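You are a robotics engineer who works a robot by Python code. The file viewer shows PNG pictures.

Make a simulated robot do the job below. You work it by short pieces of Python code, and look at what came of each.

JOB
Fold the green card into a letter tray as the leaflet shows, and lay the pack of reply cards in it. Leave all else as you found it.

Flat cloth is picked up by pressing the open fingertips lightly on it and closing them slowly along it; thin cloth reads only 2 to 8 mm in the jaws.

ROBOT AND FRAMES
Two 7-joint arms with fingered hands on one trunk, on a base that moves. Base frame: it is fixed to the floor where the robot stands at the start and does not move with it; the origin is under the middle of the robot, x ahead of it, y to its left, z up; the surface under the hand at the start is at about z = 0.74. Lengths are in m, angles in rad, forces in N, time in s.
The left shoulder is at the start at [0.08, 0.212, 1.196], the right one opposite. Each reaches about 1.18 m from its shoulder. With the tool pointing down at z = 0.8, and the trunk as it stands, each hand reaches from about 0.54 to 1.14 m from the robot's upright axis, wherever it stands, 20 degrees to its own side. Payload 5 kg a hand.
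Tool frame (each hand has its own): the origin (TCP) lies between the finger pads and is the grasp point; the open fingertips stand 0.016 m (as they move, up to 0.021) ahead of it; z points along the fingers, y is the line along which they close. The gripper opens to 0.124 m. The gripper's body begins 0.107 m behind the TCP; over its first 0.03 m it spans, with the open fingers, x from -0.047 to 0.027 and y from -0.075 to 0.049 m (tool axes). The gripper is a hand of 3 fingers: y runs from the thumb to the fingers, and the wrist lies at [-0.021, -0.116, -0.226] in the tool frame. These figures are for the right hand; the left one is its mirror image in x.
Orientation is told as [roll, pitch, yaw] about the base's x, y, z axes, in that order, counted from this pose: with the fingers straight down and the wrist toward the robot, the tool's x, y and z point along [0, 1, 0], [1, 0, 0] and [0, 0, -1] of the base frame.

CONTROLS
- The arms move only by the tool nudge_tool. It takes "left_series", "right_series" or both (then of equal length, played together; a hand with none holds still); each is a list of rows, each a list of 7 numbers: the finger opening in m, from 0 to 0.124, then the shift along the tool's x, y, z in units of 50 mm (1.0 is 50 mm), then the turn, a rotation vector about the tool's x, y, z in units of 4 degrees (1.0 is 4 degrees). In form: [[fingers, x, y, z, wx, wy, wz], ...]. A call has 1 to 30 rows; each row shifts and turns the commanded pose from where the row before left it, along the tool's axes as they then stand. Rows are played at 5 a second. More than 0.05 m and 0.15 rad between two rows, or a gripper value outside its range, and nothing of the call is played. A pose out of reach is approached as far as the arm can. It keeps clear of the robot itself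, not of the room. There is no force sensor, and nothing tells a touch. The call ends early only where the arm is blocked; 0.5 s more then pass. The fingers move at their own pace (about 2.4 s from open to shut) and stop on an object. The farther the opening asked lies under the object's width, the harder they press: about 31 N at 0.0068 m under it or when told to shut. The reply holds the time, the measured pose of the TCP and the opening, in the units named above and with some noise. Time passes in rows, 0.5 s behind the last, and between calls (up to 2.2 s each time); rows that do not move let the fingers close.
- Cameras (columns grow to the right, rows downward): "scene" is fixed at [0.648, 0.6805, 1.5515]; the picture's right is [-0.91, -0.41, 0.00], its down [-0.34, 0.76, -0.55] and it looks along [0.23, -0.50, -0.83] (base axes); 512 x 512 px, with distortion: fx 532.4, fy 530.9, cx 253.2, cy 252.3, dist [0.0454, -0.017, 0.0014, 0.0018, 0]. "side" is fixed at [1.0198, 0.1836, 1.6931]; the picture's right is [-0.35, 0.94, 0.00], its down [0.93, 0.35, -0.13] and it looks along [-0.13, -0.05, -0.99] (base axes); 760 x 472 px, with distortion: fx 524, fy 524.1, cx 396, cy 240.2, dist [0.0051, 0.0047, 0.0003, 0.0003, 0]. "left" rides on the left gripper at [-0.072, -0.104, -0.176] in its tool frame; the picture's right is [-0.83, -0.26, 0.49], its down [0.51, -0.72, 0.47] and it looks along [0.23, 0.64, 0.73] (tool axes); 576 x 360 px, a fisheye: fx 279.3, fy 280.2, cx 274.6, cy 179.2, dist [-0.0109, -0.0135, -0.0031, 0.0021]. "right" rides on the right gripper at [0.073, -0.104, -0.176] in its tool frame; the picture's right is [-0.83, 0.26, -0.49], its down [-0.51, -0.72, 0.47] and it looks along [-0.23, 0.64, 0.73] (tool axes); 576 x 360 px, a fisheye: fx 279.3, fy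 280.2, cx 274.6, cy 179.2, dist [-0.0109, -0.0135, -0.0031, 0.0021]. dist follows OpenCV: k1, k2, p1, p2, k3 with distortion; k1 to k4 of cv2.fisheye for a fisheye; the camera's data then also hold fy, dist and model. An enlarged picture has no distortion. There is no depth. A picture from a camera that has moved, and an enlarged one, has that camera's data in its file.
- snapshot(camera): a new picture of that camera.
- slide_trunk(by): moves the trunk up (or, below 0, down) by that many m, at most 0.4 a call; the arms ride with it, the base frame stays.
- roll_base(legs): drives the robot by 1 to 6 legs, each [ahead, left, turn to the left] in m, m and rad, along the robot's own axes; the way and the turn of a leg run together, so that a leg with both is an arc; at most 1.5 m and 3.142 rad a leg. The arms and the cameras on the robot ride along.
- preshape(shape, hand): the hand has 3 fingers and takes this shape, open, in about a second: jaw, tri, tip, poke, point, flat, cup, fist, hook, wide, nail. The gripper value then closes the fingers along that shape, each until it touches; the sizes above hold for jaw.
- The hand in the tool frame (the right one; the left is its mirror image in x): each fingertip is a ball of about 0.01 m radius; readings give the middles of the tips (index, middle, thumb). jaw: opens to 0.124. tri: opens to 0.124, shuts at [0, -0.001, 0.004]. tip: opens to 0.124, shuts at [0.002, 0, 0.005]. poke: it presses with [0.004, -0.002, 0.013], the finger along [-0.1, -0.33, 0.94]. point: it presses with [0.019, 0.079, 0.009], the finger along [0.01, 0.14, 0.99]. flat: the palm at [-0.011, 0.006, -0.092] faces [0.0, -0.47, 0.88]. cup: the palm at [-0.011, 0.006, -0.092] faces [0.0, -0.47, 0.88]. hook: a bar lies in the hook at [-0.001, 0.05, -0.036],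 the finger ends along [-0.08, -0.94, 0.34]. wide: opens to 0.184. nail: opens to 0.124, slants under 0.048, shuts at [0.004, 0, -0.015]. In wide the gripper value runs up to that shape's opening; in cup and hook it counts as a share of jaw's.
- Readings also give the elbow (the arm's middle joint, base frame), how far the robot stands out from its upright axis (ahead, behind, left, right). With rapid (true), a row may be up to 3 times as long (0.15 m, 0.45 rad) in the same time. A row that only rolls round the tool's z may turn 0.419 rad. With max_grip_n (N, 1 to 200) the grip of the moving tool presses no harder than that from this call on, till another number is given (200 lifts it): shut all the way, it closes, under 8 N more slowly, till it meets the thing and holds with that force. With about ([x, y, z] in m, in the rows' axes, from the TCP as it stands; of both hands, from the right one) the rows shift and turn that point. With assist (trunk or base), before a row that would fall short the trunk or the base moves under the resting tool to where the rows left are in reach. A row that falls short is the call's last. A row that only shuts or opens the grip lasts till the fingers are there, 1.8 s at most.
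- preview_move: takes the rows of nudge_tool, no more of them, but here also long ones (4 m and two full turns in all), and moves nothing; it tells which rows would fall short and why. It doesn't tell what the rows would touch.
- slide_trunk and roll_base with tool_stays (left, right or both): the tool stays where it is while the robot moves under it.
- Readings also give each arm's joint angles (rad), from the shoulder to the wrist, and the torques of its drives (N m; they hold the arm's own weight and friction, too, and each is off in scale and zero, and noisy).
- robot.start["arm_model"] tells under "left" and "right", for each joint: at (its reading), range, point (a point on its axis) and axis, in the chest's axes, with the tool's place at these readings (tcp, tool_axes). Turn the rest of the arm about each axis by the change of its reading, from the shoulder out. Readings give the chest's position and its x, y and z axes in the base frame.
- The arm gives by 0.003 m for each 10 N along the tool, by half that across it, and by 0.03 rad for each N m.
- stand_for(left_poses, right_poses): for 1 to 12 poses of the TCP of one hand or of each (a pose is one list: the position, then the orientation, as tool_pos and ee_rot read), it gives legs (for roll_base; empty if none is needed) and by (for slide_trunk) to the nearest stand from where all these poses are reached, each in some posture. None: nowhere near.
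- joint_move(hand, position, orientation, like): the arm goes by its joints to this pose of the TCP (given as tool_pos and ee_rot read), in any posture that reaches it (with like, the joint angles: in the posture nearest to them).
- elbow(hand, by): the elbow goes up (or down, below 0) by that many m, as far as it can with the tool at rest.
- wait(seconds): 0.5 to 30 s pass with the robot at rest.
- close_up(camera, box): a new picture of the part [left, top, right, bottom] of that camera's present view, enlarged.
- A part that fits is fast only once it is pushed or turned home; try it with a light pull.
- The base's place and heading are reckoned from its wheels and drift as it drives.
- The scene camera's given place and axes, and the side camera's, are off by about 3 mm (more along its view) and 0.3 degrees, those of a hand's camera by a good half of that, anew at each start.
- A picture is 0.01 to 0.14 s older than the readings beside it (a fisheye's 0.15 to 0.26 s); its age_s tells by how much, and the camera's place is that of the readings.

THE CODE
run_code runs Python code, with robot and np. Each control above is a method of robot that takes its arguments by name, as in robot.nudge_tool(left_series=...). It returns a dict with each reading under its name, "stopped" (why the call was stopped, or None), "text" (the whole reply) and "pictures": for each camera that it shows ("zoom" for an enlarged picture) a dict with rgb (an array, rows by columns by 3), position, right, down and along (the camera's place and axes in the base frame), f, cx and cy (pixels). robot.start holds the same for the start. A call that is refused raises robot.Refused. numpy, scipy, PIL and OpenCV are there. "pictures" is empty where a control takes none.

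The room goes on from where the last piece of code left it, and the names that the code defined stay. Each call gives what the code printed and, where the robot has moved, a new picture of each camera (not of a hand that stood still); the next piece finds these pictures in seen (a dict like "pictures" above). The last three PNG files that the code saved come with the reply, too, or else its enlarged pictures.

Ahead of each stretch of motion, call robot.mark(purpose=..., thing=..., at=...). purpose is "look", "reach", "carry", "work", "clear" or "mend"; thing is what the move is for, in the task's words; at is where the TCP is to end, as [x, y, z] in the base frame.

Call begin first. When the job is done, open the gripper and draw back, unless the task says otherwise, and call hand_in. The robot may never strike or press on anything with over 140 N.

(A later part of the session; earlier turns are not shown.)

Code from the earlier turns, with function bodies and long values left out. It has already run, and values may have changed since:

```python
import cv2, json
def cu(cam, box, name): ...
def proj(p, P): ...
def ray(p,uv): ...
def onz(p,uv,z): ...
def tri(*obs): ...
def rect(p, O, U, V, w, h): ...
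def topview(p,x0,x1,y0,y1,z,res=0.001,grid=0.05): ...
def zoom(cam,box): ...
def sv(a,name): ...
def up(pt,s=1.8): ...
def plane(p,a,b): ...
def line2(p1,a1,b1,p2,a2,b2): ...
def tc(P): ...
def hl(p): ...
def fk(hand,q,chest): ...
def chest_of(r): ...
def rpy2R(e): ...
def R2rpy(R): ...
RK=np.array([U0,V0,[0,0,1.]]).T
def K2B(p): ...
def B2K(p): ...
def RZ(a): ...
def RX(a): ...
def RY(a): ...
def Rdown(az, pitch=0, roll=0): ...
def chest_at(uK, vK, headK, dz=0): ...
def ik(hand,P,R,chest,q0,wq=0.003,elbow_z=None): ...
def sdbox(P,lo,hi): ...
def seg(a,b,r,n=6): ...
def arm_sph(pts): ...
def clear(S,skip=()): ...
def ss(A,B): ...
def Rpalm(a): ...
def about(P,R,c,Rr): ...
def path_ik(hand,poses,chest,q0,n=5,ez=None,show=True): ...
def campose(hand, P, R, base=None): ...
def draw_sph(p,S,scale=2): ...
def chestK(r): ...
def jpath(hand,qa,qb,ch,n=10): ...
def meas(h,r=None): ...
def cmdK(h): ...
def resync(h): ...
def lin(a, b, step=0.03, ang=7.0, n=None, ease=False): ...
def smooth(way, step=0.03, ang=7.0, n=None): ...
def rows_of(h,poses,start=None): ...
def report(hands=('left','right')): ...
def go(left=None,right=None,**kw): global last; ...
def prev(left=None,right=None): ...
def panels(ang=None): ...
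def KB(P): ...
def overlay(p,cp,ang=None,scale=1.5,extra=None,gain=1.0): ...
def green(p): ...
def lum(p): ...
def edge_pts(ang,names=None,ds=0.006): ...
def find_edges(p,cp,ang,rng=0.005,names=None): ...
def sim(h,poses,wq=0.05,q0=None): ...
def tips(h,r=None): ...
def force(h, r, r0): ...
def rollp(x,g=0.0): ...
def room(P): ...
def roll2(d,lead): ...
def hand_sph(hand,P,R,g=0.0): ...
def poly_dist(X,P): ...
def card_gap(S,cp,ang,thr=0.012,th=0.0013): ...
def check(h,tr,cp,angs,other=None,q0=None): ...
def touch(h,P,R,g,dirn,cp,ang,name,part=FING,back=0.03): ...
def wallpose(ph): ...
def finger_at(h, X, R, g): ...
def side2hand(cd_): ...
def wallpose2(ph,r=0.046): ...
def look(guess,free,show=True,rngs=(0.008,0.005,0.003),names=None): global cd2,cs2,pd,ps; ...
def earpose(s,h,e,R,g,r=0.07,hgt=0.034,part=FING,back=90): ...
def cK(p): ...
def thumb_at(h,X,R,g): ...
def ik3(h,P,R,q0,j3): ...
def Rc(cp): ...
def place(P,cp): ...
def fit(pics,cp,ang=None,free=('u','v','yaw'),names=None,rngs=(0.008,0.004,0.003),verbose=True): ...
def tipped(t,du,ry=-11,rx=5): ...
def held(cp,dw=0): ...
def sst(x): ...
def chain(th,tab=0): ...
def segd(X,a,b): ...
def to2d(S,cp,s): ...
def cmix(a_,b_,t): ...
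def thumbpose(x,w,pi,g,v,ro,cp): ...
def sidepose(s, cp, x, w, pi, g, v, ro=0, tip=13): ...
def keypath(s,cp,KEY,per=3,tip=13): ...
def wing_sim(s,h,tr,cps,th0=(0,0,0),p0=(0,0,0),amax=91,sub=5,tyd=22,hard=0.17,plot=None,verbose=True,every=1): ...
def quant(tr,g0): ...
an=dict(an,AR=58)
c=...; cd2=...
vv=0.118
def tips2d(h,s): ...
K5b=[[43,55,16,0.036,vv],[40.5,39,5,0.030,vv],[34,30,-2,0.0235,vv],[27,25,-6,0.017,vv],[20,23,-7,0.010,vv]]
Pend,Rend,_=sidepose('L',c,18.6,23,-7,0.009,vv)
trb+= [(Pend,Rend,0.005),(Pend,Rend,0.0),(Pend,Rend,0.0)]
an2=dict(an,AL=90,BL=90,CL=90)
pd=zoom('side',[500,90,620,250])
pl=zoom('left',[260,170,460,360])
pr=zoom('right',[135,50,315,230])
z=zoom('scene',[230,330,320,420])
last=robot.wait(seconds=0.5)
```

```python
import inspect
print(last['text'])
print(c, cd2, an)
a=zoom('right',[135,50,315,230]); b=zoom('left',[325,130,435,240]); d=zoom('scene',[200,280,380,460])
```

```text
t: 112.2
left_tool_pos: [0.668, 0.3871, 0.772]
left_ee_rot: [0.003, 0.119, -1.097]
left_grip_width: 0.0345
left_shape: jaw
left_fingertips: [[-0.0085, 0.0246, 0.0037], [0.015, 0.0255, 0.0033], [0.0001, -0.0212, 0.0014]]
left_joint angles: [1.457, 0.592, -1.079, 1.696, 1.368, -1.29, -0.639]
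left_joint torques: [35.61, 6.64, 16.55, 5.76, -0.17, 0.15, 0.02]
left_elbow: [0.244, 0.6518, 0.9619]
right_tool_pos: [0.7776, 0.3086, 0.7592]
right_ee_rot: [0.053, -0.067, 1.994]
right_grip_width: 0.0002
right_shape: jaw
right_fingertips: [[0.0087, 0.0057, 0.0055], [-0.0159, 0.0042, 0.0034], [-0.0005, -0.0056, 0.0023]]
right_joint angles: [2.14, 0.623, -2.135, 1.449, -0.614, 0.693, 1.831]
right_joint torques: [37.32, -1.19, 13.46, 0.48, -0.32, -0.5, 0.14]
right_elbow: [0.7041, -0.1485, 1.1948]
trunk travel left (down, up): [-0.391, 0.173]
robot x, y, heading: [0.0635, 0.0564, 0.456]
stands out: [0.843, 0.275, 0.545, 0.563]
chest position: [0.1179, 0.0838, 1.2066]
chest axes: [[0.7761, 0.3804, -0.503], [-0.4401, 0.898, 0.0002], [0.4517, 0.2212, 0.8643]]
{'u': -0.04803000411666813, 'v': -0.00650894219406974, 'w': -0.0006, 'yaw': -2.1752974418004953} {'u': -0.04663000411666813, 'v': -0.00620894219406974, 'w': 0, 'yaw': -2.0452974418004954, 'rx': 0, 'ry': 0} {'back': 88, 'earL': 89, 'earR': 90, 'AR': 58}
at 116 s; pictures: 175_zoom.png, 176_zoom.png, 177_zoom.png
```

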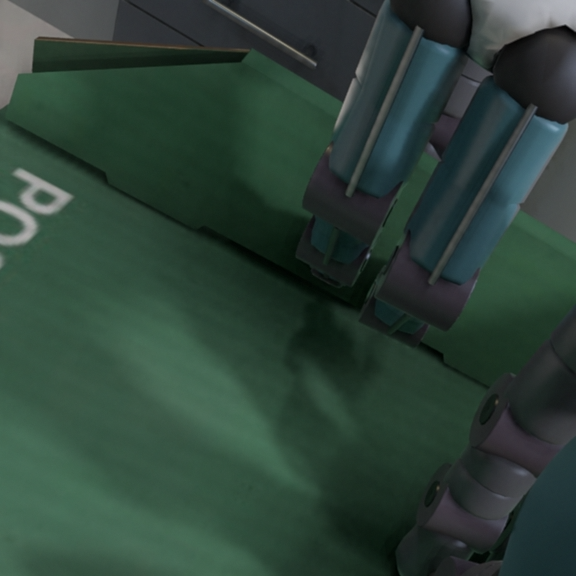

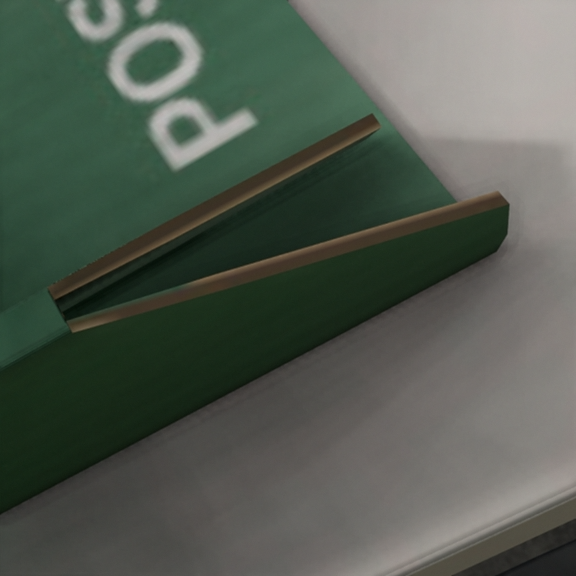

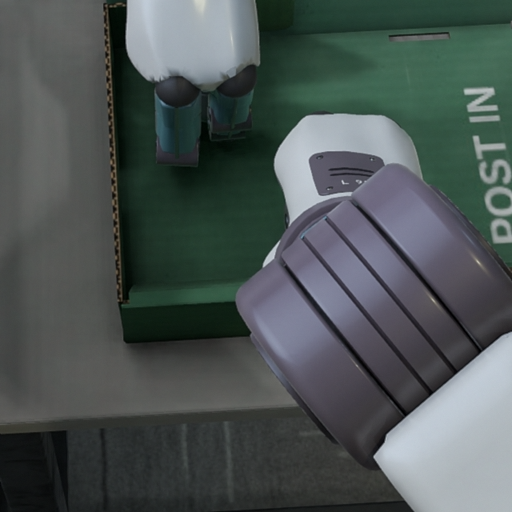

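```python
for g in (0,0.009,0.02,0.0345,0.04):
    S=hand_sph('left',[0,0,0],np.eye(3),g); print(g,np.round(S[[13,47],:3]*1000,1).tolist())
a=cmdK('left')
b=sidepose('L',c,15.0,18,-7,0.009,0.118); b=(b[0],b[1],0.038)
e=sidepose('L',c,17.0,16.5,-7,0.009,0.118); e=(e[0],e[1],0.0)
robot.mark(purpose='work',thing='left inner wall of the green card, tabs into the slots',at=K2B(e[0]).tolist())
r0=last
m=((a[0]+b[0])/2,a[1],0.038)
go(left=[m,b],max_grip_n=40)
print(tips2d('left','L'),last['left_grip_width'])
```

```text
0 [[-8.8, 10.3, 4.5], [0.0, -10.5, 3.5]]
0.009 [[-8.8, 14.7, 4.5], [0.0, -15.0, 3.5]]
0.02 [[-8.8, 20.1, 4.5], [0.0, -20.4, 3.5]]
0.0345 [[-8.8, 27.2, 4.5], [0.0, -27.6, 3.5]]
0.04 [[-8.8, 29.9, 4.5], [0.0, -30.3, 3.5]]
left K [-0.0406  0.1209  0.024 ] err mm [1.7 0.7 0.3] deg [ 0.2 -0.2  0.1] g 0.0385 q [1.45, 0.599, -1.077, 1.698, 1.368, -1.283, -0.646] elbow [-0.48 -0.12  0.22] arm clear {}
t 117.1 stopped None
[[30.6, 16.5], [32.3, 15.7], [-26.8, 24.8]] 0.0385
at 117 s; pictures: scene, left, side
```

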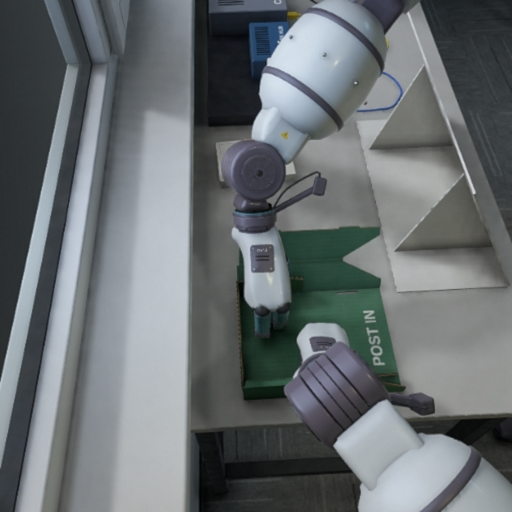

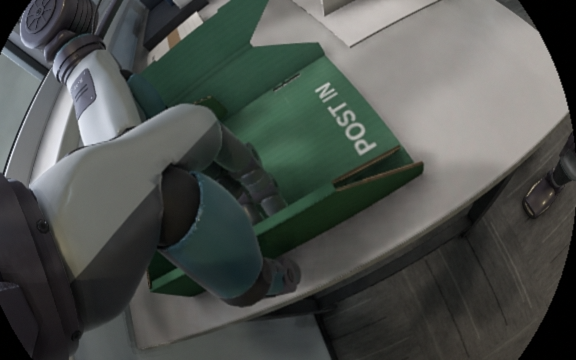

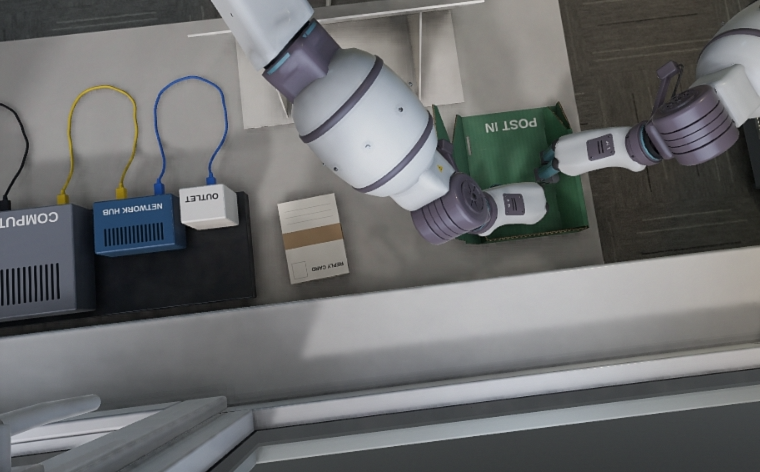

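```python
a=cmdK('left'); r1=last
go(left=[(a[0],a[1],0.0)],max_grip_n=40)
print(tips2d('left','L'),last['left_grip_width'],last['left_fingertips'],np.round(force('left',last,r1),1))
a=zoom('right',[135,50,315,230]); b=zoom('left',[325,130,435,240])
```

```text
left K [-0.0421  0.1201  0.0224] err mm [ 0.2 -0.1 -1.3] deg [ 0.  -0.2  0.1] g 0.0246 q [1.449, 0.6, -1.077, 1.696, 1.368, -1.283, -0.648] elbow [-0.48 -0.13  0.22] arm clear {}
t 119.6 stopped None
[[25.1, 15.7], [26.8, 16.5], [-9.8, 21.9]] 0.0246 [[-0.0079, 0.0246, 0.0044], [0.0153, 0.0263, 0.0034], [-0.0009, -0.0107, 0.0024]] [-4.2 -0.2 -4.6]
at 120 s; pictures: scene, left, side, 181_zoom.png, 182_zoom.png
```

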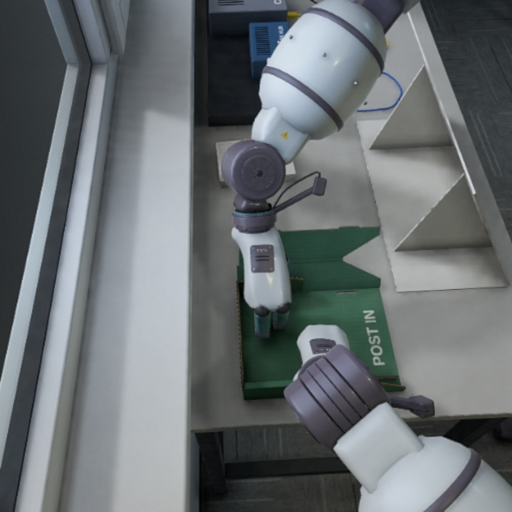

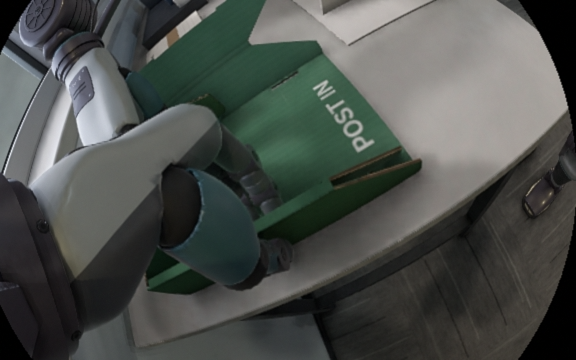

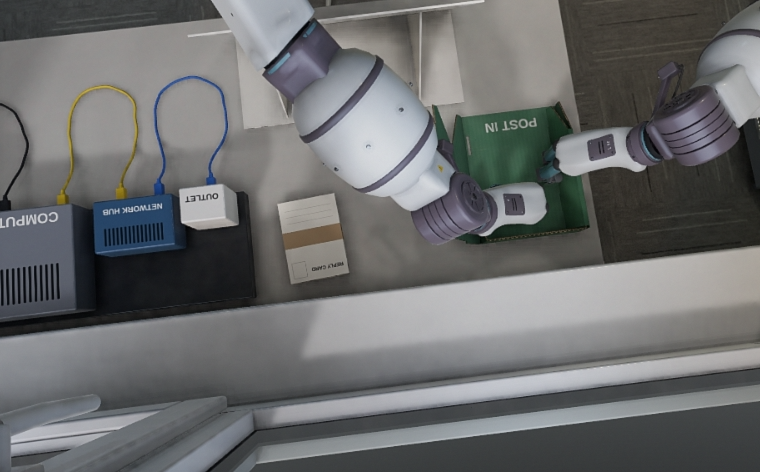

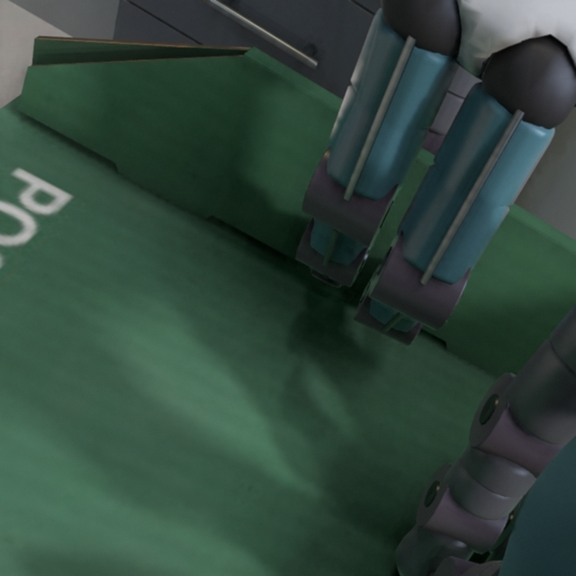

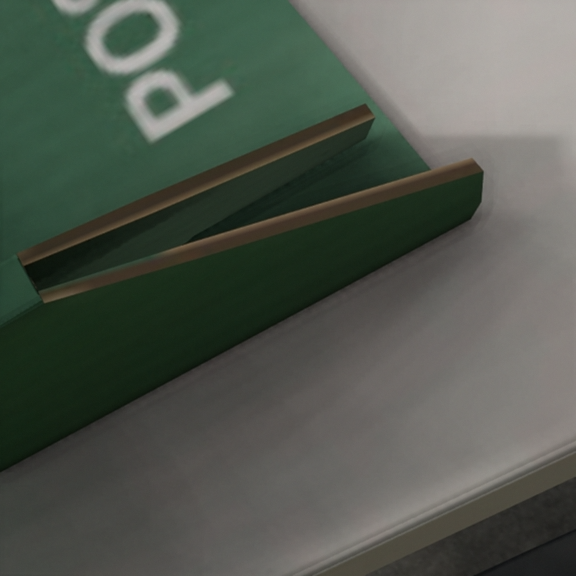

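```python
a=cmdK('left'); r2=last
P=a[0]+Rc@np.array([-0.0075,0,0.0005]) if not callable(Rc) else a[0]+RZ(c['yaw'])@np.array([-0.0075,0,0.0005])
robot.mark(purpose='work',thing='left inner wall of the green card, tabs into the slots',at=K2B(P).tolist())
go(left=lin(a,(P,a[1],0.0),n=3))
print(tips2d('left','L'),last['left_grip_width'],last['left_fingertips'],np.round(force('left',last,r2),1),np.round(force('left',last,r1),1))
a=zoom('right',[135,50,315,230]); b=zoom('left',[325,130,435,240])
```

```text
left K [-0.0475  0.1217  0.0229] err mm [ 2.3  1.2 -1.3] deg [ 0.  -0.4 -0.1] g 0.0221 q [1.445, 0.609, -1.07, 1.698, 1.377, -1.281, -0.66] elbow [-0.48 -0.13  0.22] arm clear {}
t 120.9 stopped None
[[19.6, 16.7], [19.8, 16.9], [-12.9, 22.3]] 0.0221 [[-0.0077, 0.0246, 0.004], [0.0156, 0.0247, 0.0038], [0.0, -0.0084, 0.0022]] [ 4.4  1.9 -0.6] [ 0.2  1.7 -5.2]
at 121 s; pictures: scene, left, side, 185_zoom.png, 186_zoom.png
```

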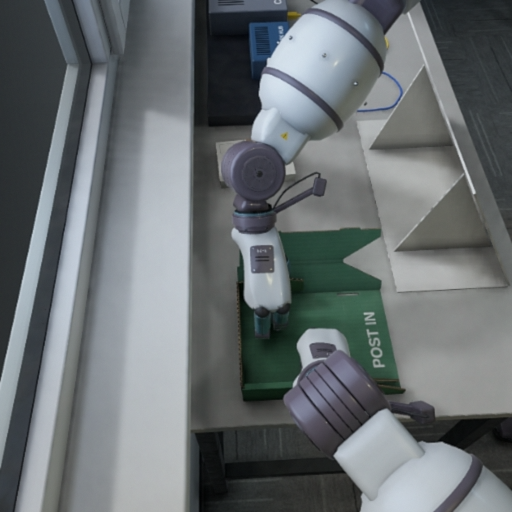

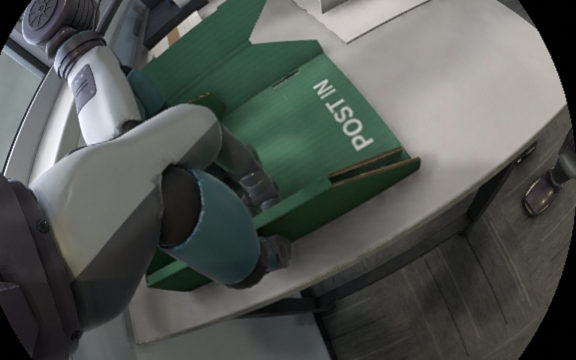

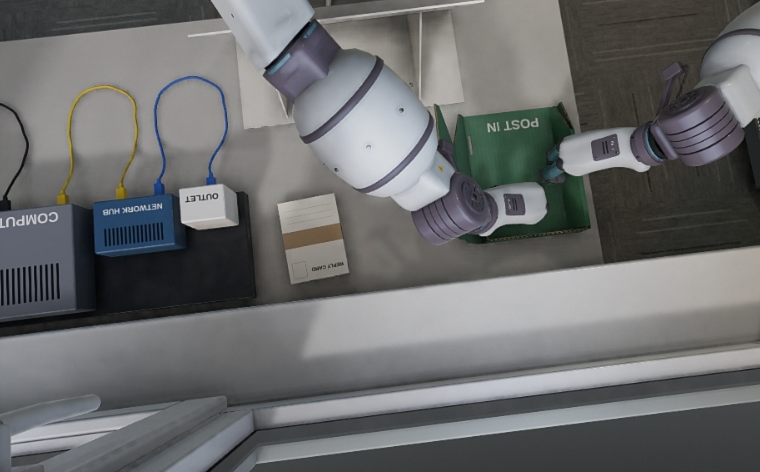

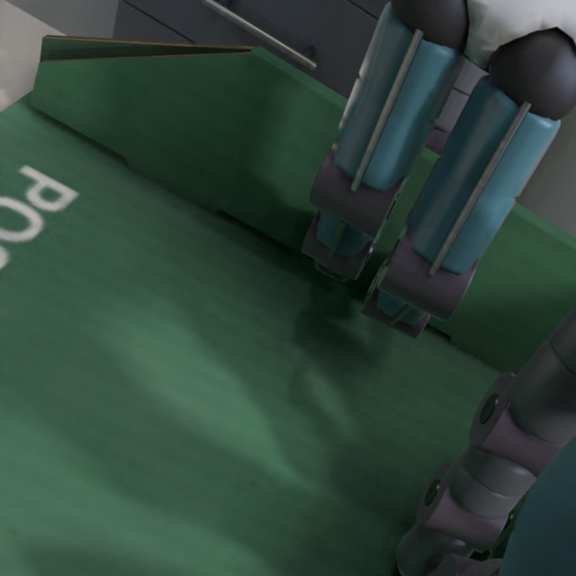

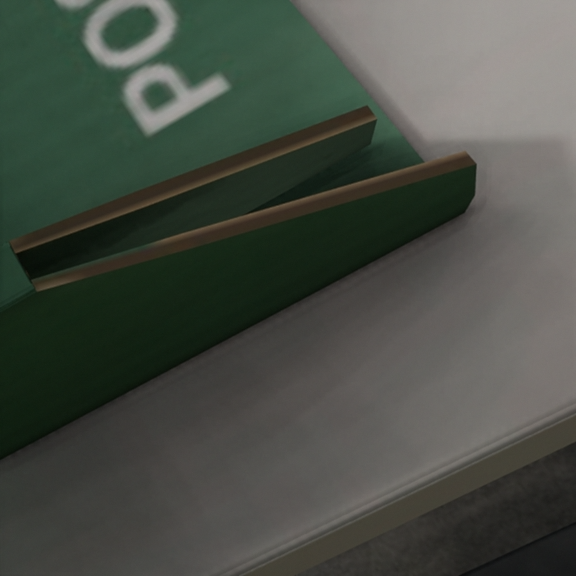

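```python
zs=zoom('side',[420,70,620,270]); zc=zoom('scene',[225,225,425,425]); zl=zoom('left',[320,130,430,240]); zr=zoom('right',[135,50,245,160])
```

```text
at 121 s; pictures: 189_zoom.png, 190_zoom.png, 191_zoom.png
```

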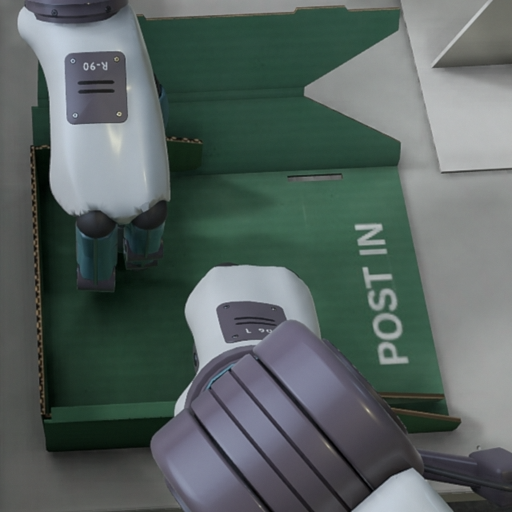

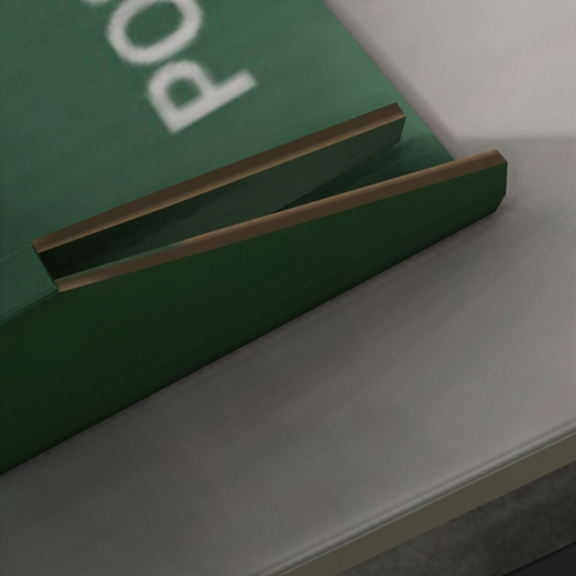

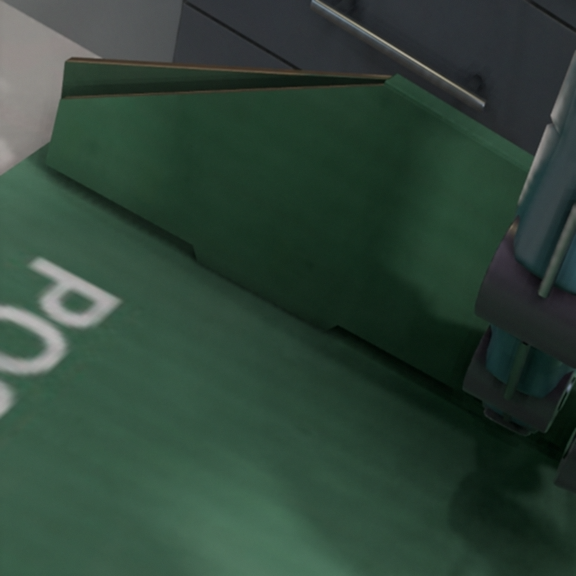

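```python
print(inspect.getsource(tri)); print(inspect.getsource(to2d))
an2=dict(an,AL=90,BL=85,CL=85)
cd3,an3=fit([zs,zc],cd2,an2,free=('u','v','yaw','AR','back'),names=['base','back','outR','inR','slotR0'])
c_prev=c; c=side2hand(cd3); print(c)
def tocard(X):
    X=np.atleast_2d(X); return np.round(((X-np.array([c['u'],c['v'],c['w']]))@RZ(c['yaw']))*1000,1)
for nm,pl,pr in (('in top',(402,110),(62,97)),('in bot',(403,143),(47,163)),('out top',(503,157),(68,59)),('sp in',(36,247),(396,78))):
    r=tri([(zl,pl),(zr,pr)]); X=r[0] if isinstance(r,tuple) else r
    print(nm,tocard(B2K(X)),r[1] if isinstance(r,tuple) else '')
print(tips2d('left','L'))
sv(overlay(zs,cd3,an3,scale=1.5),'o1.png')
```

```text
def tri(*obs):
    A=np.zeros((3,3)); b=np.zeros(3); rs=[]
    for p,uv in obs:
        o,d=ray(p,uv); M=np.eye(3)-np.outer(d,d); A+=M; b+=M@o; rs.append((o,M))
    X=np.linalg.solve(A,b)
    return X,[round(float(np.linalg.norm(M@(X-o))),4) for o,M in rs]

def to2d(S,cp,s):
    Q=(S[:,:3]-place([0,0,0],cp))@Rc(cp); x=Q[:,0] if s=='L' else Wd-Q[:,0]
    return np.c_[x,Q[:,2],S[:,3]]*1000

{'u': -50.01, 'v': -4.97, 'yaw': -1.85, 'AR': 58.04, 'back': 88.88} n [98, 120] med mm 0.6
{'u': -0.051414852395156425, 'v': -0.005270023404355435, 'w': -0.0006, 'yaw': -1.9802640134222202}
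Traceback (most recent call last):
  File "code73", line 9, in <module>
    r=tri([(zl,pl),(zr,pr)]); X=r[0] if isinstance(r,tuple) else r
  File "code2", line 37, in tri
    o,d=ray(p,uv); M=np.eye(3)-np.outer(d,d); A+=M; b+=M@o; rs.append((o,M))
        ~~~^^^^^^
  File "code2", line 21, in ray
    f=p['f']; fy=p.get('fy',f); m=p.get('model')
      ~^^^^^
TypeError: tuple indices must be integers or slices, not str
at 121 s; pictures: none, as the robot has not moved
```

```python
for nm,pl,pr in (('in top',(402,110),(62,97)),('in bot',(403,143),(47,163)),('out top',(503,157),(68,59)),('sp in',(36,247),(396,78))):
    X,e_=tri((zl,pl),(zr,pr))
    print(nm,tocard(B2K(X)),e_)
print(tips2d('left','L'))
# on known planes
def onv(p,uv,vmm):
    o,d=ray(p,uv); o=tocard(B2K(o))[0]; d=(d@RK)@RZ(c['yaw']); t=(vmm-o[1])/d[1]; return np.round(o+t*d,1)
print('left cam: in top',onv(zl,(402,110),6.5),'in bot',onv(zl,(403,143),6.7),'out top',onv(zl,(503,157),-0.7),'sp in',onv(zl,(36,247),66),'sp out',onv(zl,(57,286),66))
print('right cam: in top',onv(zr,(62,97),6.5),'in bot',onv(zr,(47,163),6.7),'out top',onv(zr,(68,59),-0.7),'sp in',onv(zr,(396,78),66))
sv(overlay(zs,cd3,an3,scale=1.5),'o1.png')
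```

```text
in top [[13.   6.  14.8]] [0.0002, 0.0002]
in bot [[15.4  5.4 -1.1]] [0.0002, 0.0002]
out top [[-2.  -1.  13.4]] [0.0003, 0.0003]
sp in [[ 3.6 66.3 53.6]] [0.0009, 0.0009]
[[23.5, 16.7], [23.7, 16.9], [-9.1, 22.3]]
left cam: in top [11.8  6.5 17.4] in bot [12.5  6.7  5. ] out top [-2.9 -0.7 15.7] sp in [ 8.4 66.  45.3] sp out [ 0.2 66.  46.6]
right cam: in top [13.6  6.5 15.2] in bot [17.7  6.7  0.7] out top [-1.9 -0.7 13.4] sp in [-2.1 66.  50.4]
at 121 s; pictures: o1.png
```

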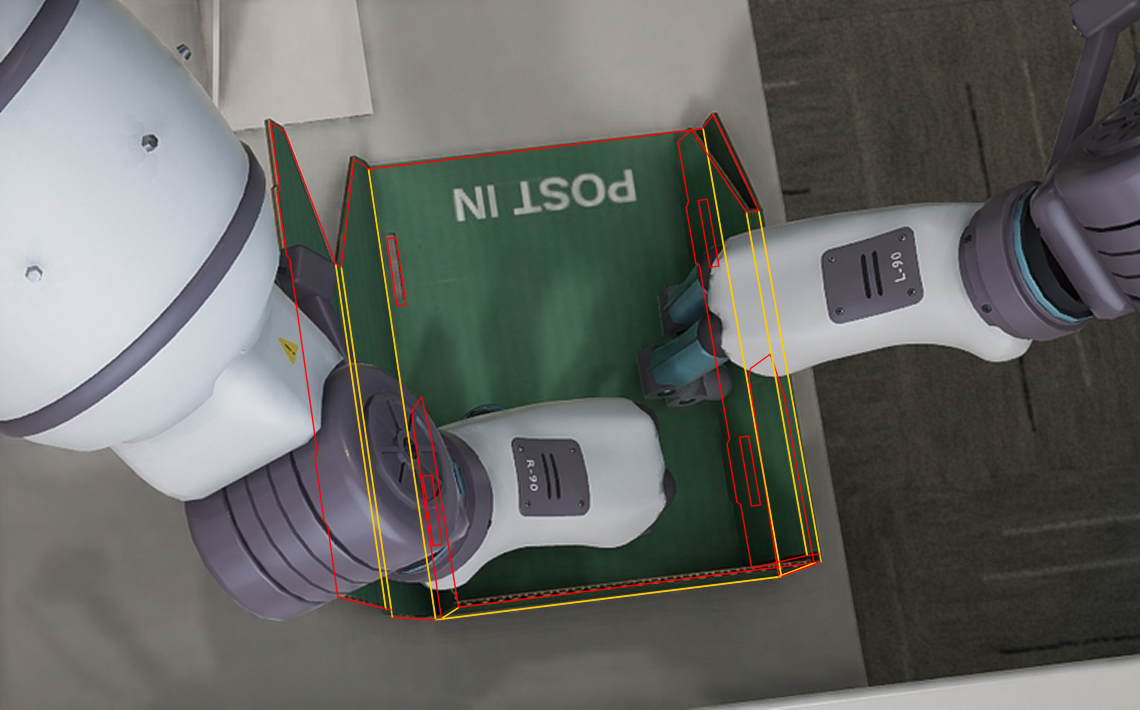

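```python
cd2=cd3
a=cmdK('left'); ar=cmdK('right'); r3=last
Rcz=RZ(c['yaw'])
piv=a[0]+a[1]@np.array([0,-0.002,0.003])   # about the thumb's contact
tr=[]
for dp,dx,dw in ((2,0,1.0),(4,-1.0,1.6),(5.5,-3.0,2.0),(7,-5.0,2.4),(8,-6.5,2.8)):
    R=RZ(c_prev['yaw'])@Rdown(0,-7+dp,0)
    P=piv-R@np.array([0,-0.002,0.003])+Rcz@np.array([dx,0,dw])/1000
    tr.append((P,R,0.0))
    print(np.round(to2d(np.c_[P+np.array(last['left_fingertips'])@R.T,np.zeros(3)],c,'L')[:,:2],1).tolist())
rr=[(ar[0]+[0,0,-0.002],ar[1],ar[2]),(ar[0]+[0,0,-0.003],ar[1],ar[2])]
robot.mark(purpose='work',thing='left inner wall of the green card, tabs into the slots',at=K2B(tr[-1][0]).tolist())
go(left=tr,right=rr)
print(tips2d('left','L'),last['left_grip_width'],last['left_fingertips'])
zr=zoom('right',[135,50,315,230]); zl=zoom('left',[320,130,430,240])
```

```text
[[21.3, 19.7], [21.5, 19.9], [-11.4, 24.4]]
[[20.4, 21.2], [20.6, 21.4], [-12.4, 24.8]]
[[18.5, 22.3], [18.7, 22.5], [-14.4, 25.0]]
[[16.5, 23.4], [16.7, 23.6], [-16.4, 25.2]]
[[15.0, 24.3], [15.2, 24.5], [-18.0, 25.5]]
left K [-0.0548  0.1201  0.0235] err mm [ 1.9 -0.6 -3.8] deg [ 0.1 -0.   0.3] g 0.0178 q [1.381, 0.649, -1.004, 1.7, 1.466, -1.203, -0.747] elbow [-0.5  -0.15  0.21] arm clear {}
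right K [0.0821 0.1791 0.0156] err mm [-2.4  1.3 11.2] deg [ 0.1  0.2 -0.1] g 0.0002 q [2.136, 0.623, -2.131, 1.449, -0.611, 0.693, 1.827] elbow [ 0.44 -0.11  0.45] arm clear {}
t 122.4 stopped None
[[13.1, 20.2], [13.6, 21.7], [-9.3, 23.5]] 0.0178 [[-0.0076, 0.0207, 0.0043], [0.0154, 0.0213, 0.0028], [-0.0003, -0.0016, 0.0006]]
at 122 s; pictures: scene, left, side, 193_zoom.png, 194_zoom.png
```

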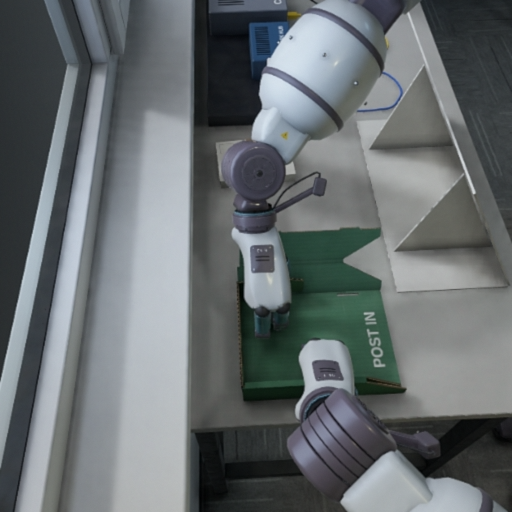

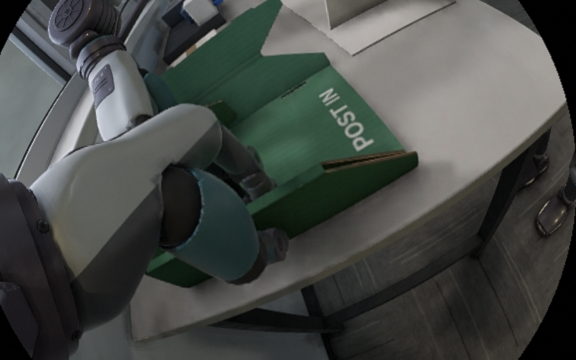

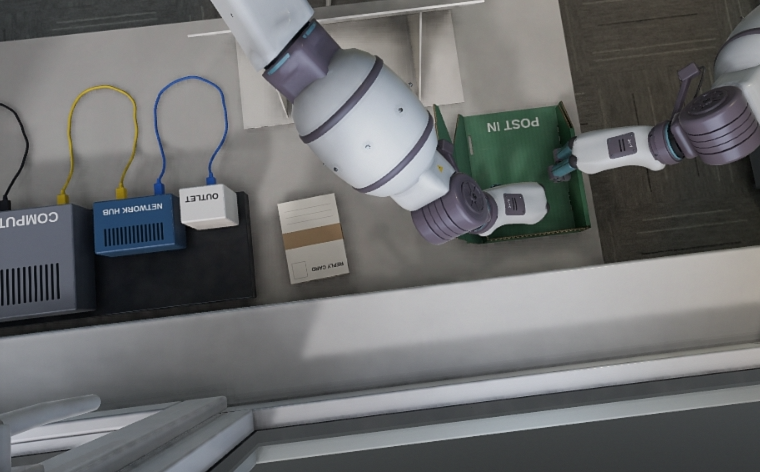

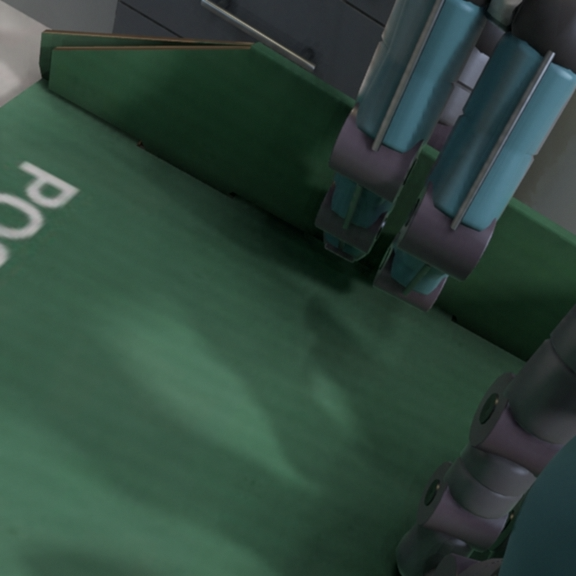

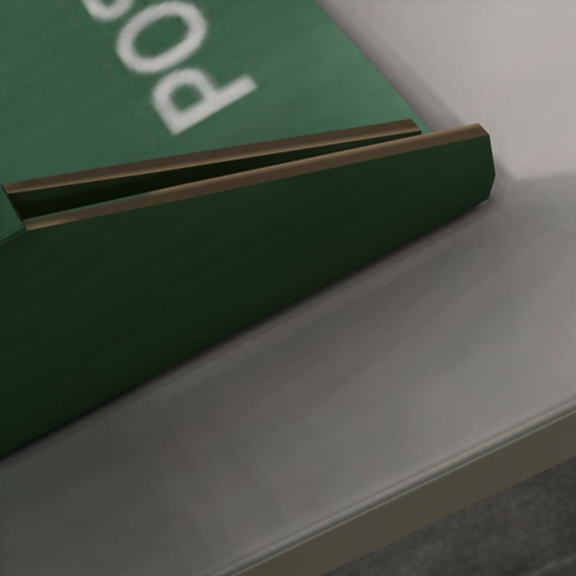

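```python
zs=zoom('side',[420,70,620,270]); zc=zoom('scene',[225,225,425,425])
an.update(AL=90,BL=90,CL=90)
cd3,an3=fit([zs,zc],cd2,an,free=('u','v','yaw','AR','back','AL'),names=['base','back','outR','inR','slotR0','outL','spL'])
cd2=cd3; c=side2hand(cd2); print(c)
vv=0.118
KR=[(-80,82,20,.026,vv,4),(-48,84,20,.026,vv,4),(-14,89,20,.026,vv,4),(13,86,18,.026,vv,4),(27,75,15,.026,vv,3),(33,61,9,.026,vv,2),(33.5,47,2,.026,vv,1),(31,35,-4,.026,vv,0),(29.5,24,-7,.026,vv,0),(30.5,15,-8,.026,vv,0)]
trR=keypath('R',c,KR,per=2)
o=wing_sim('R','right',trR,c,th0=(58,0,0),p0=(58,0,0),plot='w.png')
for t in trR[8:]: print(np.round(to2d(hand_sph('right',*t),c,'R')[[13,47],:2],1).tolist())
```

```text
{'u': -50.42, 'v': -5.21, 'yaw': -1.83, 'AR': 57.06, 'back': 88.88, 'AL': 87.21} n [113, 141] med mm 0.57
{'u': -0.05182202952038013, 'v': -0.00550552766600945, 'w': -0.0006, 'yaw': -1.956222108060333}
0 [58.  0.  0.] tab [-62.6 100.2] r 50 N fing 0.0 thumb 0.0 palm 0.0
1 [62.  3.  3.] tab [-50.1 106.9] r 39 N fing 0.2 thumb 0.0 palm 0.0
2 [67.  7.  6.] tab [-33.3 112.7] r 31 N fing 0.5 thumb 0.0 palm 0.0
3 [73. 10.  9.] tab [-14.6 115.7] r 27 N fing 0.9 thumb 0.0 palm 0.0
4 [80. 13. 11.] tab [  4.6 115.6] r 26 N fing 1.4 thumb 0.0 palm 0.0
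5 [89. 16. 12.] tab [ 26.2 111.8] r 24 N fing 2.4 thumb 0.0 palm 0.0
6 [91. 27. 18.] tab [ 44.7 100.1] r 24 N fing 3.4 thumb 0.0 palm 0.0
7 [91. 42. 20.] tab [55.7 85.6] r 24 N fing 3.7 thumb 0.0 palm 0.0
8 [78. 58. 36.] tab [49.1 65.8] r 36 N fing 2.9 thumb 0.4 palm 0.0
9 [86. 62. 36.] tab [57.6 54.7] r 29 N fing 3.6 thumb 1.4 palm 0.0
10 [88. 68. 41.] tab [57.8 41.8] r 27 N fing 4.0 thumb 2.2 palm 0.0
11 [87. 72. 49.] tab [53.2 30.6] r 28 N fing 4.0 thumb 3.2 palm 0.0
12 [87. 76. 56.] tab [47.5 22.1] r 30 N fing 3.9 thumb 3.9 palm 0.0
13 [85. 78. 62.] tab [41.2 16.7] r 33 N fing 3.7 thumb 4.3 palm 0.0
14 [83. 80. 68.] tab [35.2 13.1] r 37 N fing 3.5 thumb 4.3 palm 0.0
15 [81. 81. 73.] tab [30.2 10.6] r 41 N fing 3.2 thumb 4.3 palm 0.0
16 [79. 82. 76.] tab [26.4  9. ] r 46 N fing 2.9 thumb 4.2 palm 0.0
17 [78. 83. 78.] tab [24.   7.9] r 50 N fing 2.7 thumb 4.3 palm 0.0
18 [78. 83. 79.] tab [22.6  7.1] r 53 N fing 2.6 thumb 4.2 palm 0.0
[[27.0, 75.0], [-18.1, 63.5]]
[[30.9, 68.2], [-14.6, 58.9]]
[[33.0, 61.0], [-13.0, 54.4]]
[[33.4, 53.9], [-12.9, 50.2]]
[[33.5, 47.0], [-12.9, 46.2]]
[[32.5, 40.8], [-13.9, 42.8]]
[[31.0, 35.0], [-15.2, 39.2]]
[[30.0, 29.3], [-16.1, 35.0]]
[[29.5, 24.0], [-16.4, 30.6]]
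[[29.7, 19.3], [-16.1, 26.5]]
[[30.5, 15.0], [-15.3, 22.4]]
at 122 s; pictures: w.png
```

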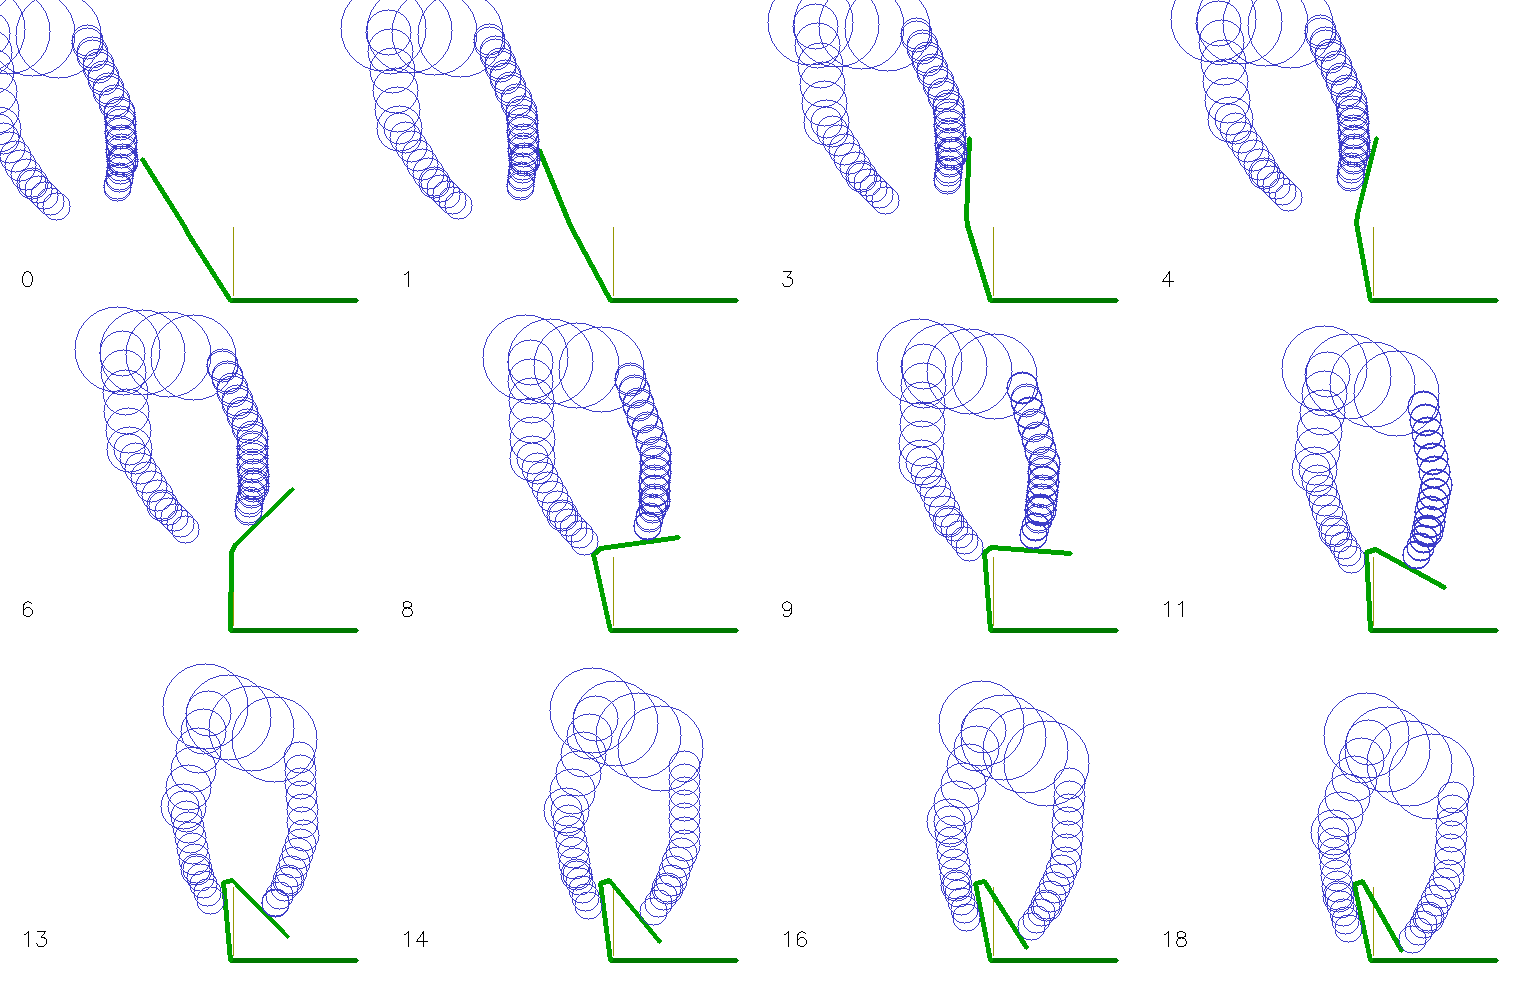

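```python
g_=0.028
KR=[(-80,82,20,g_,vv,5),(-48,84,20,g_,vv,5),(-13,90,21,g_,vv,5),(15,87,24,g_,vv,6),(31,74,25,g_,vv,6),(35.5,58,18,g_,vv,4),(35.5,44,7,g_,vv,2),(32,33,-3,g_,vv,0),(29.5,23.5,-7,g_,vv,0),(30.5,15,-8,g_,vv,0)]
trR=keypath('R',c,KR,per=2)
o=wing_sim('R','right',trR,c,th0=(57,0,0),p0=(57,0,0),plot='w.png')
for t in trR[6:]: print(np.round(to2d(hand_sph('right',*t),c,'R')[[13,47],:2],1).tolist())
ar=cmdK('right'); m=meas('right')
up=(m[0]+[0.004,-0.006,0.05],ar[1],0.008)
ov0=sidepose('R',c,15,118,8,0.02,0.155,4)
ov=sidepose('R',c,-50,130,15,g_,0.128,5)
bh=sidepose('R',c,-86,108,19,g_,vv,5)
app=smooth([ar,up,ov0,ov,bh,trR[0]],step=0.028)
print(len(app))
al=cmdK('left'); SL=sim('left',[al])[0]
Ss=check('right',app,c,an|{'AR':57},other=SL)
Ss=sim('right',trR,q0=sim.q); print('other',min(ss(S,SL) for S in Ss))
```

```text
0 [57.  0.  0.] tab [-64.4  99.1] r 51 N fing 0.0 thumb 0.0 palm 0.0
1 [62.  3.  3.] tab [-50.2 106.8] r 39 N fing 0.2 thumb 0.0 palm 0.0
2 [67.  7.  6.] tab [-33.4 112.6] r 31 N fing 0.5 thumb 0.0 palm 0.0
3 [73. 11.  9.] tab [-14.2 115.6] r 27 N fing 0.9 thumb 0.0 palm 0.0
4 [81. 13. 10.] tab [  5.2 115.9] r 27 N fing 1.7 thumb 0.0 palm 0.0
5 [89. 17. 13.] tab [ 28.1 110.8] r 25 N fing 2.5 thumb 0.0 palm 0.0
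6 [91. 29. 18.] tab [46.6 98.1] r 25 N fing 3.3 thumb 0.0 palm 0.0
7 [84. 51. 27.] tab [52.2 76.7] r 32 N fing 3.1 thumb 0.0 palm 0.0
8 [88. 58. 31.] tab [59.5 62.8] r 29 N fing 3.5 thumb 1.0 palm 0.0
9 [90. 64. 36.] tab [61.3 48.5] r 27 N fing 3.9 thumb 2.3 palm 0.0
10 [90. 69. 44.] tab [57.6 35.5] r 27 N fing 4.0 thumb 3.5 palm 0.0
11 [88. 73. 52.] tab [51.3 26.5] r 30 N fing 3.8 thumb 4.2 palm 0.0
12 [87. 75. 59.] tab [45.7 20.5] r 33 N fing 3.6 thumb 4.6 palm 0.0
13 [84. 77. 64.] tab [40.  16.7] r 37 N fing 3.4 thumb 4.4 palm 0.0
14 [81. 79. 69.] tab [34.3 14. ] r 40 N fing 3.2 thumb 4.1 palm 0.0
15 [78. 81. 73.] tab [29.4 11.8] r 44 N fing 3.0 thumb 3.7 palm 0.0
16 [76. 82. 76.] tab [25.7 10.3] r 48 N fing 2.8 thumb 3.5 palm 0.0
17 [76. 83. 78.] tab [23.5  8.9] r 51 N fing 2.6 thumb 2.0 palm 0.0
18 [77. 83. 79.] tab [22.4  7.6] r 54 N fing 2.6 thumb 2.2 palm 0.0
[[15.0, 87.0], [-29.6, 67.4]]
[[24.7, 81.7], [-19.7, 61.6]]
[[31.0, 74.0], [-13.3, 53.6]]
[[34.1, 66.1], [-10.9, 47.7]]
[[35.5, 58.0], [-10.8, 43.4]]
[[35.5, 50.7], [-11.9, 40.5]]
[[35.5, 44.0], [-12.6, 38.8]]
[[34.1, 38.2], [-14.3, 37.9]]
[[32.0, 33.0], [-16.3, 36.5]]
[[30.4, 28.1], [-17.7, 33.7]]
[[29.5, 23.5], [-18.4, 30.4]]
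[[29.7, 19.1], [-18.2, 26.6]]
[[30.5, 15.0], [-17.3, 22.7]]
11
left 1 rows; end q [ 1.38  0.65 -1.    1.7   1.47 -1.21 -0.75] elbow [-0.5  -0.15  0.21] {'hand table': 0.016} joint margin 0.80
right 11 rows; end q [ 2.09  0.99 -2.    1.5  -0.39  0.99  1.49] elbow [ 0.57 -0.23  0.43] {'hand table': 0.021, 'arm leaflet': 0.016} joint margin 0.42
  card gaps (mm,row) {'earR': (6.4, 0), 'inR': (1.8, 10)} other arm 0.057
right 19 rows; end q [ 2.38  0.61 -2.42  1.69 -0.75  0.56  1.98] elbow [ 0.44 -0.12  0.54] {'arm leaflet': 0.004, 'hand table': 0.007} joint margin 0.14
other 0.0671920800612234
at 122 s; pictures: w.png
```

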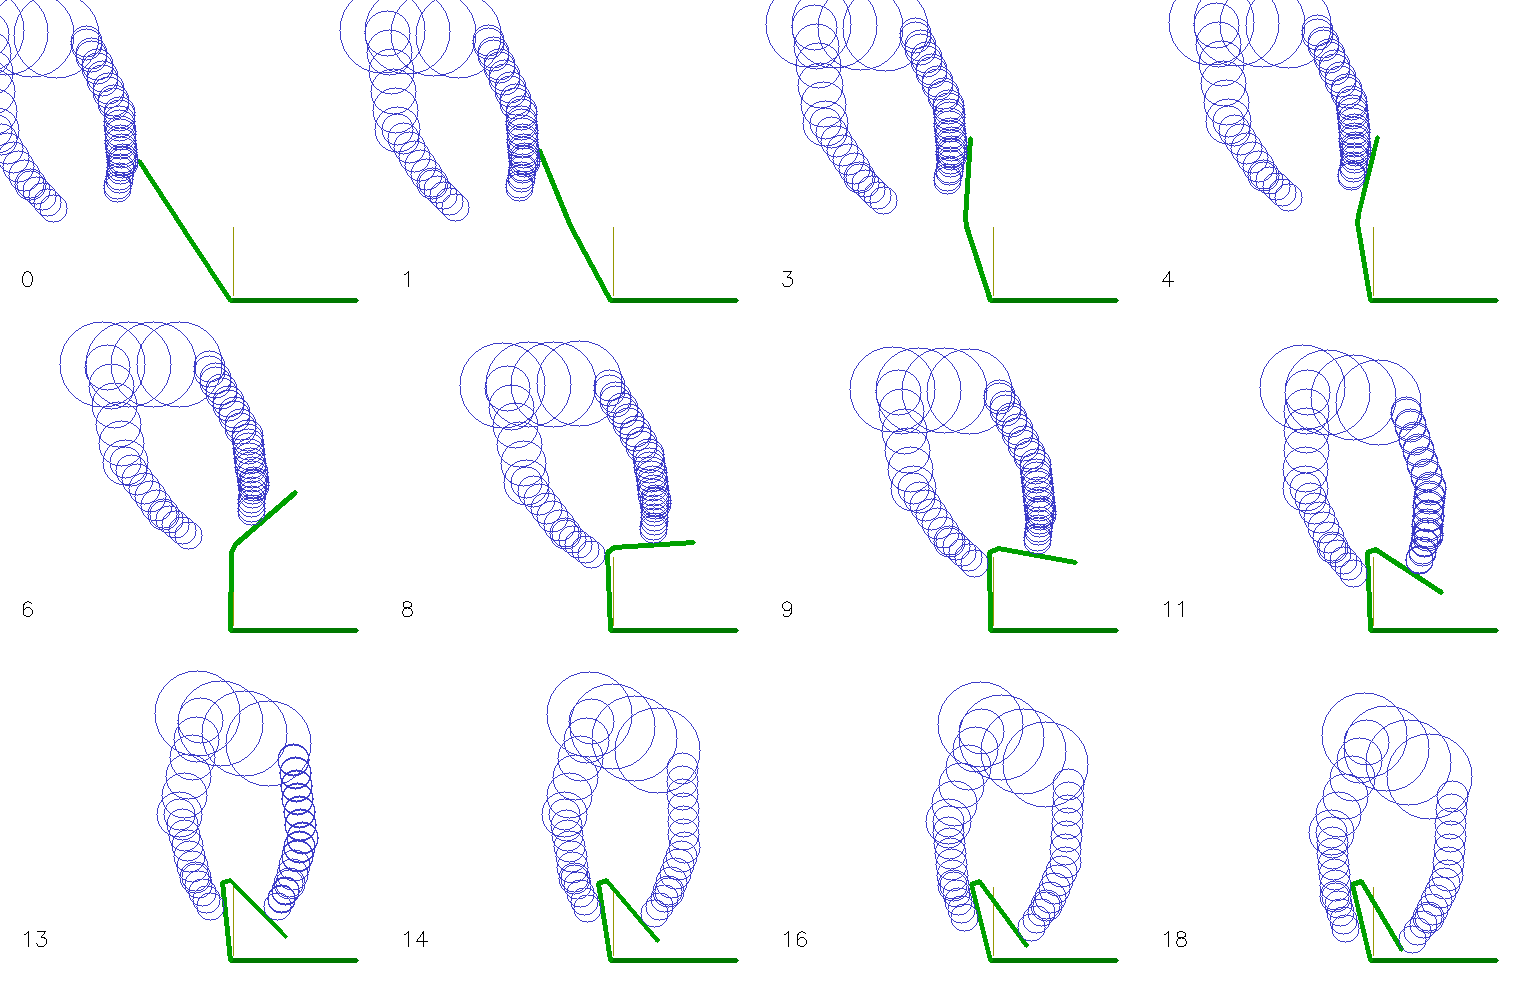

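```python
def leafclr(tr,j3):
    q=np.array(last['right_joint angles']); out=[]; oth={}
    for P,R,g in tr:
        q,pts=ik3('right',P,R,q,j3); A=np.vstack([arm_sph(pts),hand_sph('right',P,R,g)]); o=room(A[:,:3]); out.append(float((o['leaflet']-A[:,3]).min()))
        for k,x in clear(A).items(): oth[k]=min(oth.get(k,1),x)
    return np.round(np.array(out)*1000).astype(int).tolist(),oth
def mkKR(v,ro,g_=0.028):
    return [(-80,82,18,g_,v,ro),(-48,84,19,g_,v,ro),(-13,90,21,g_,v,ro),(15,87,24,g_,v,ro),(31,74,25,g_,v,ro),(35.5,58,18,g_,v,ro*0.8),(35.5,44,7,g_,v,ro*0.5),(32,33,-3,g_,v,ro*0.2),(29.5,23.5,-7,g_,v,0),(30.5,15,-8,g_,v,0)]
for v,ro in ((0.118,6),(0.14,6),(0.14,10),(0.155,6),(0.155,10)):
    tr=keypath('R',c,mkKR(v,ro),per=1)
    for j3 in (-2.0,-2.15):
        print(v,ro,j3,leafclr(tr,j3))
```

```text
0.118 6 -2.0 ([21, 22, 24, 17, 9, 18, 36, 48, 49, 45], {'leaflet': 0.009, 'table': 0.007})
0.118 6 -2.15 ([35, 38, 41, 35, 27, 37, 55, 67, 67, 64], {'leaflet': 0.027, 'table': 0.007})
0.14 6 -2.0 ([28, 30, 32, 27, 19, 28, 45, 57, 58, 55], {'leaflet': 0.019, 'table': 0.007})
0.14 6 -2.15 ([44, 47, 50, 44, 37, 47, 64, 77, 78, 75], {'leaflet': 0.037, 'table': 0.007})
0.14 10 -2.0 ([31, 33, 35, 29, 20, 30, 47, 59, 58, 55], {'leaflet': 0.02, 'table': 0.007})
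0.14 10 -2.15 ([47, 49, 52, 47, 41, 50, 66, 78, 78, 75], {'leaflet': 0.041, 'table': 0.007})
0.155 6 -2.0 ([34, 36, 39, 32, 24, 33, 50, 63, 64, 60], {'leaflet': 0.024, 'table': 0.007})
0.155 6 -2.15 ([50, 53, 56, 51, 45, 54, 71, 83, 84, 81], {'table': 0.007, 'leaflet': 0.045})
0.155 10 -2.0 ([37, 38, 40, 33, 25, 35, 52, 64, 64, 60], {'leaflet': 0.025, 'table': 0.007})
0.155 10 -2.15 ([53, 56, 59, 54, 47, 57, 73, 84, 84, 81], {'table': 0.007, 'leaflet': 0.047})
at 122 s; pictures: none, as the robot has not moved
```

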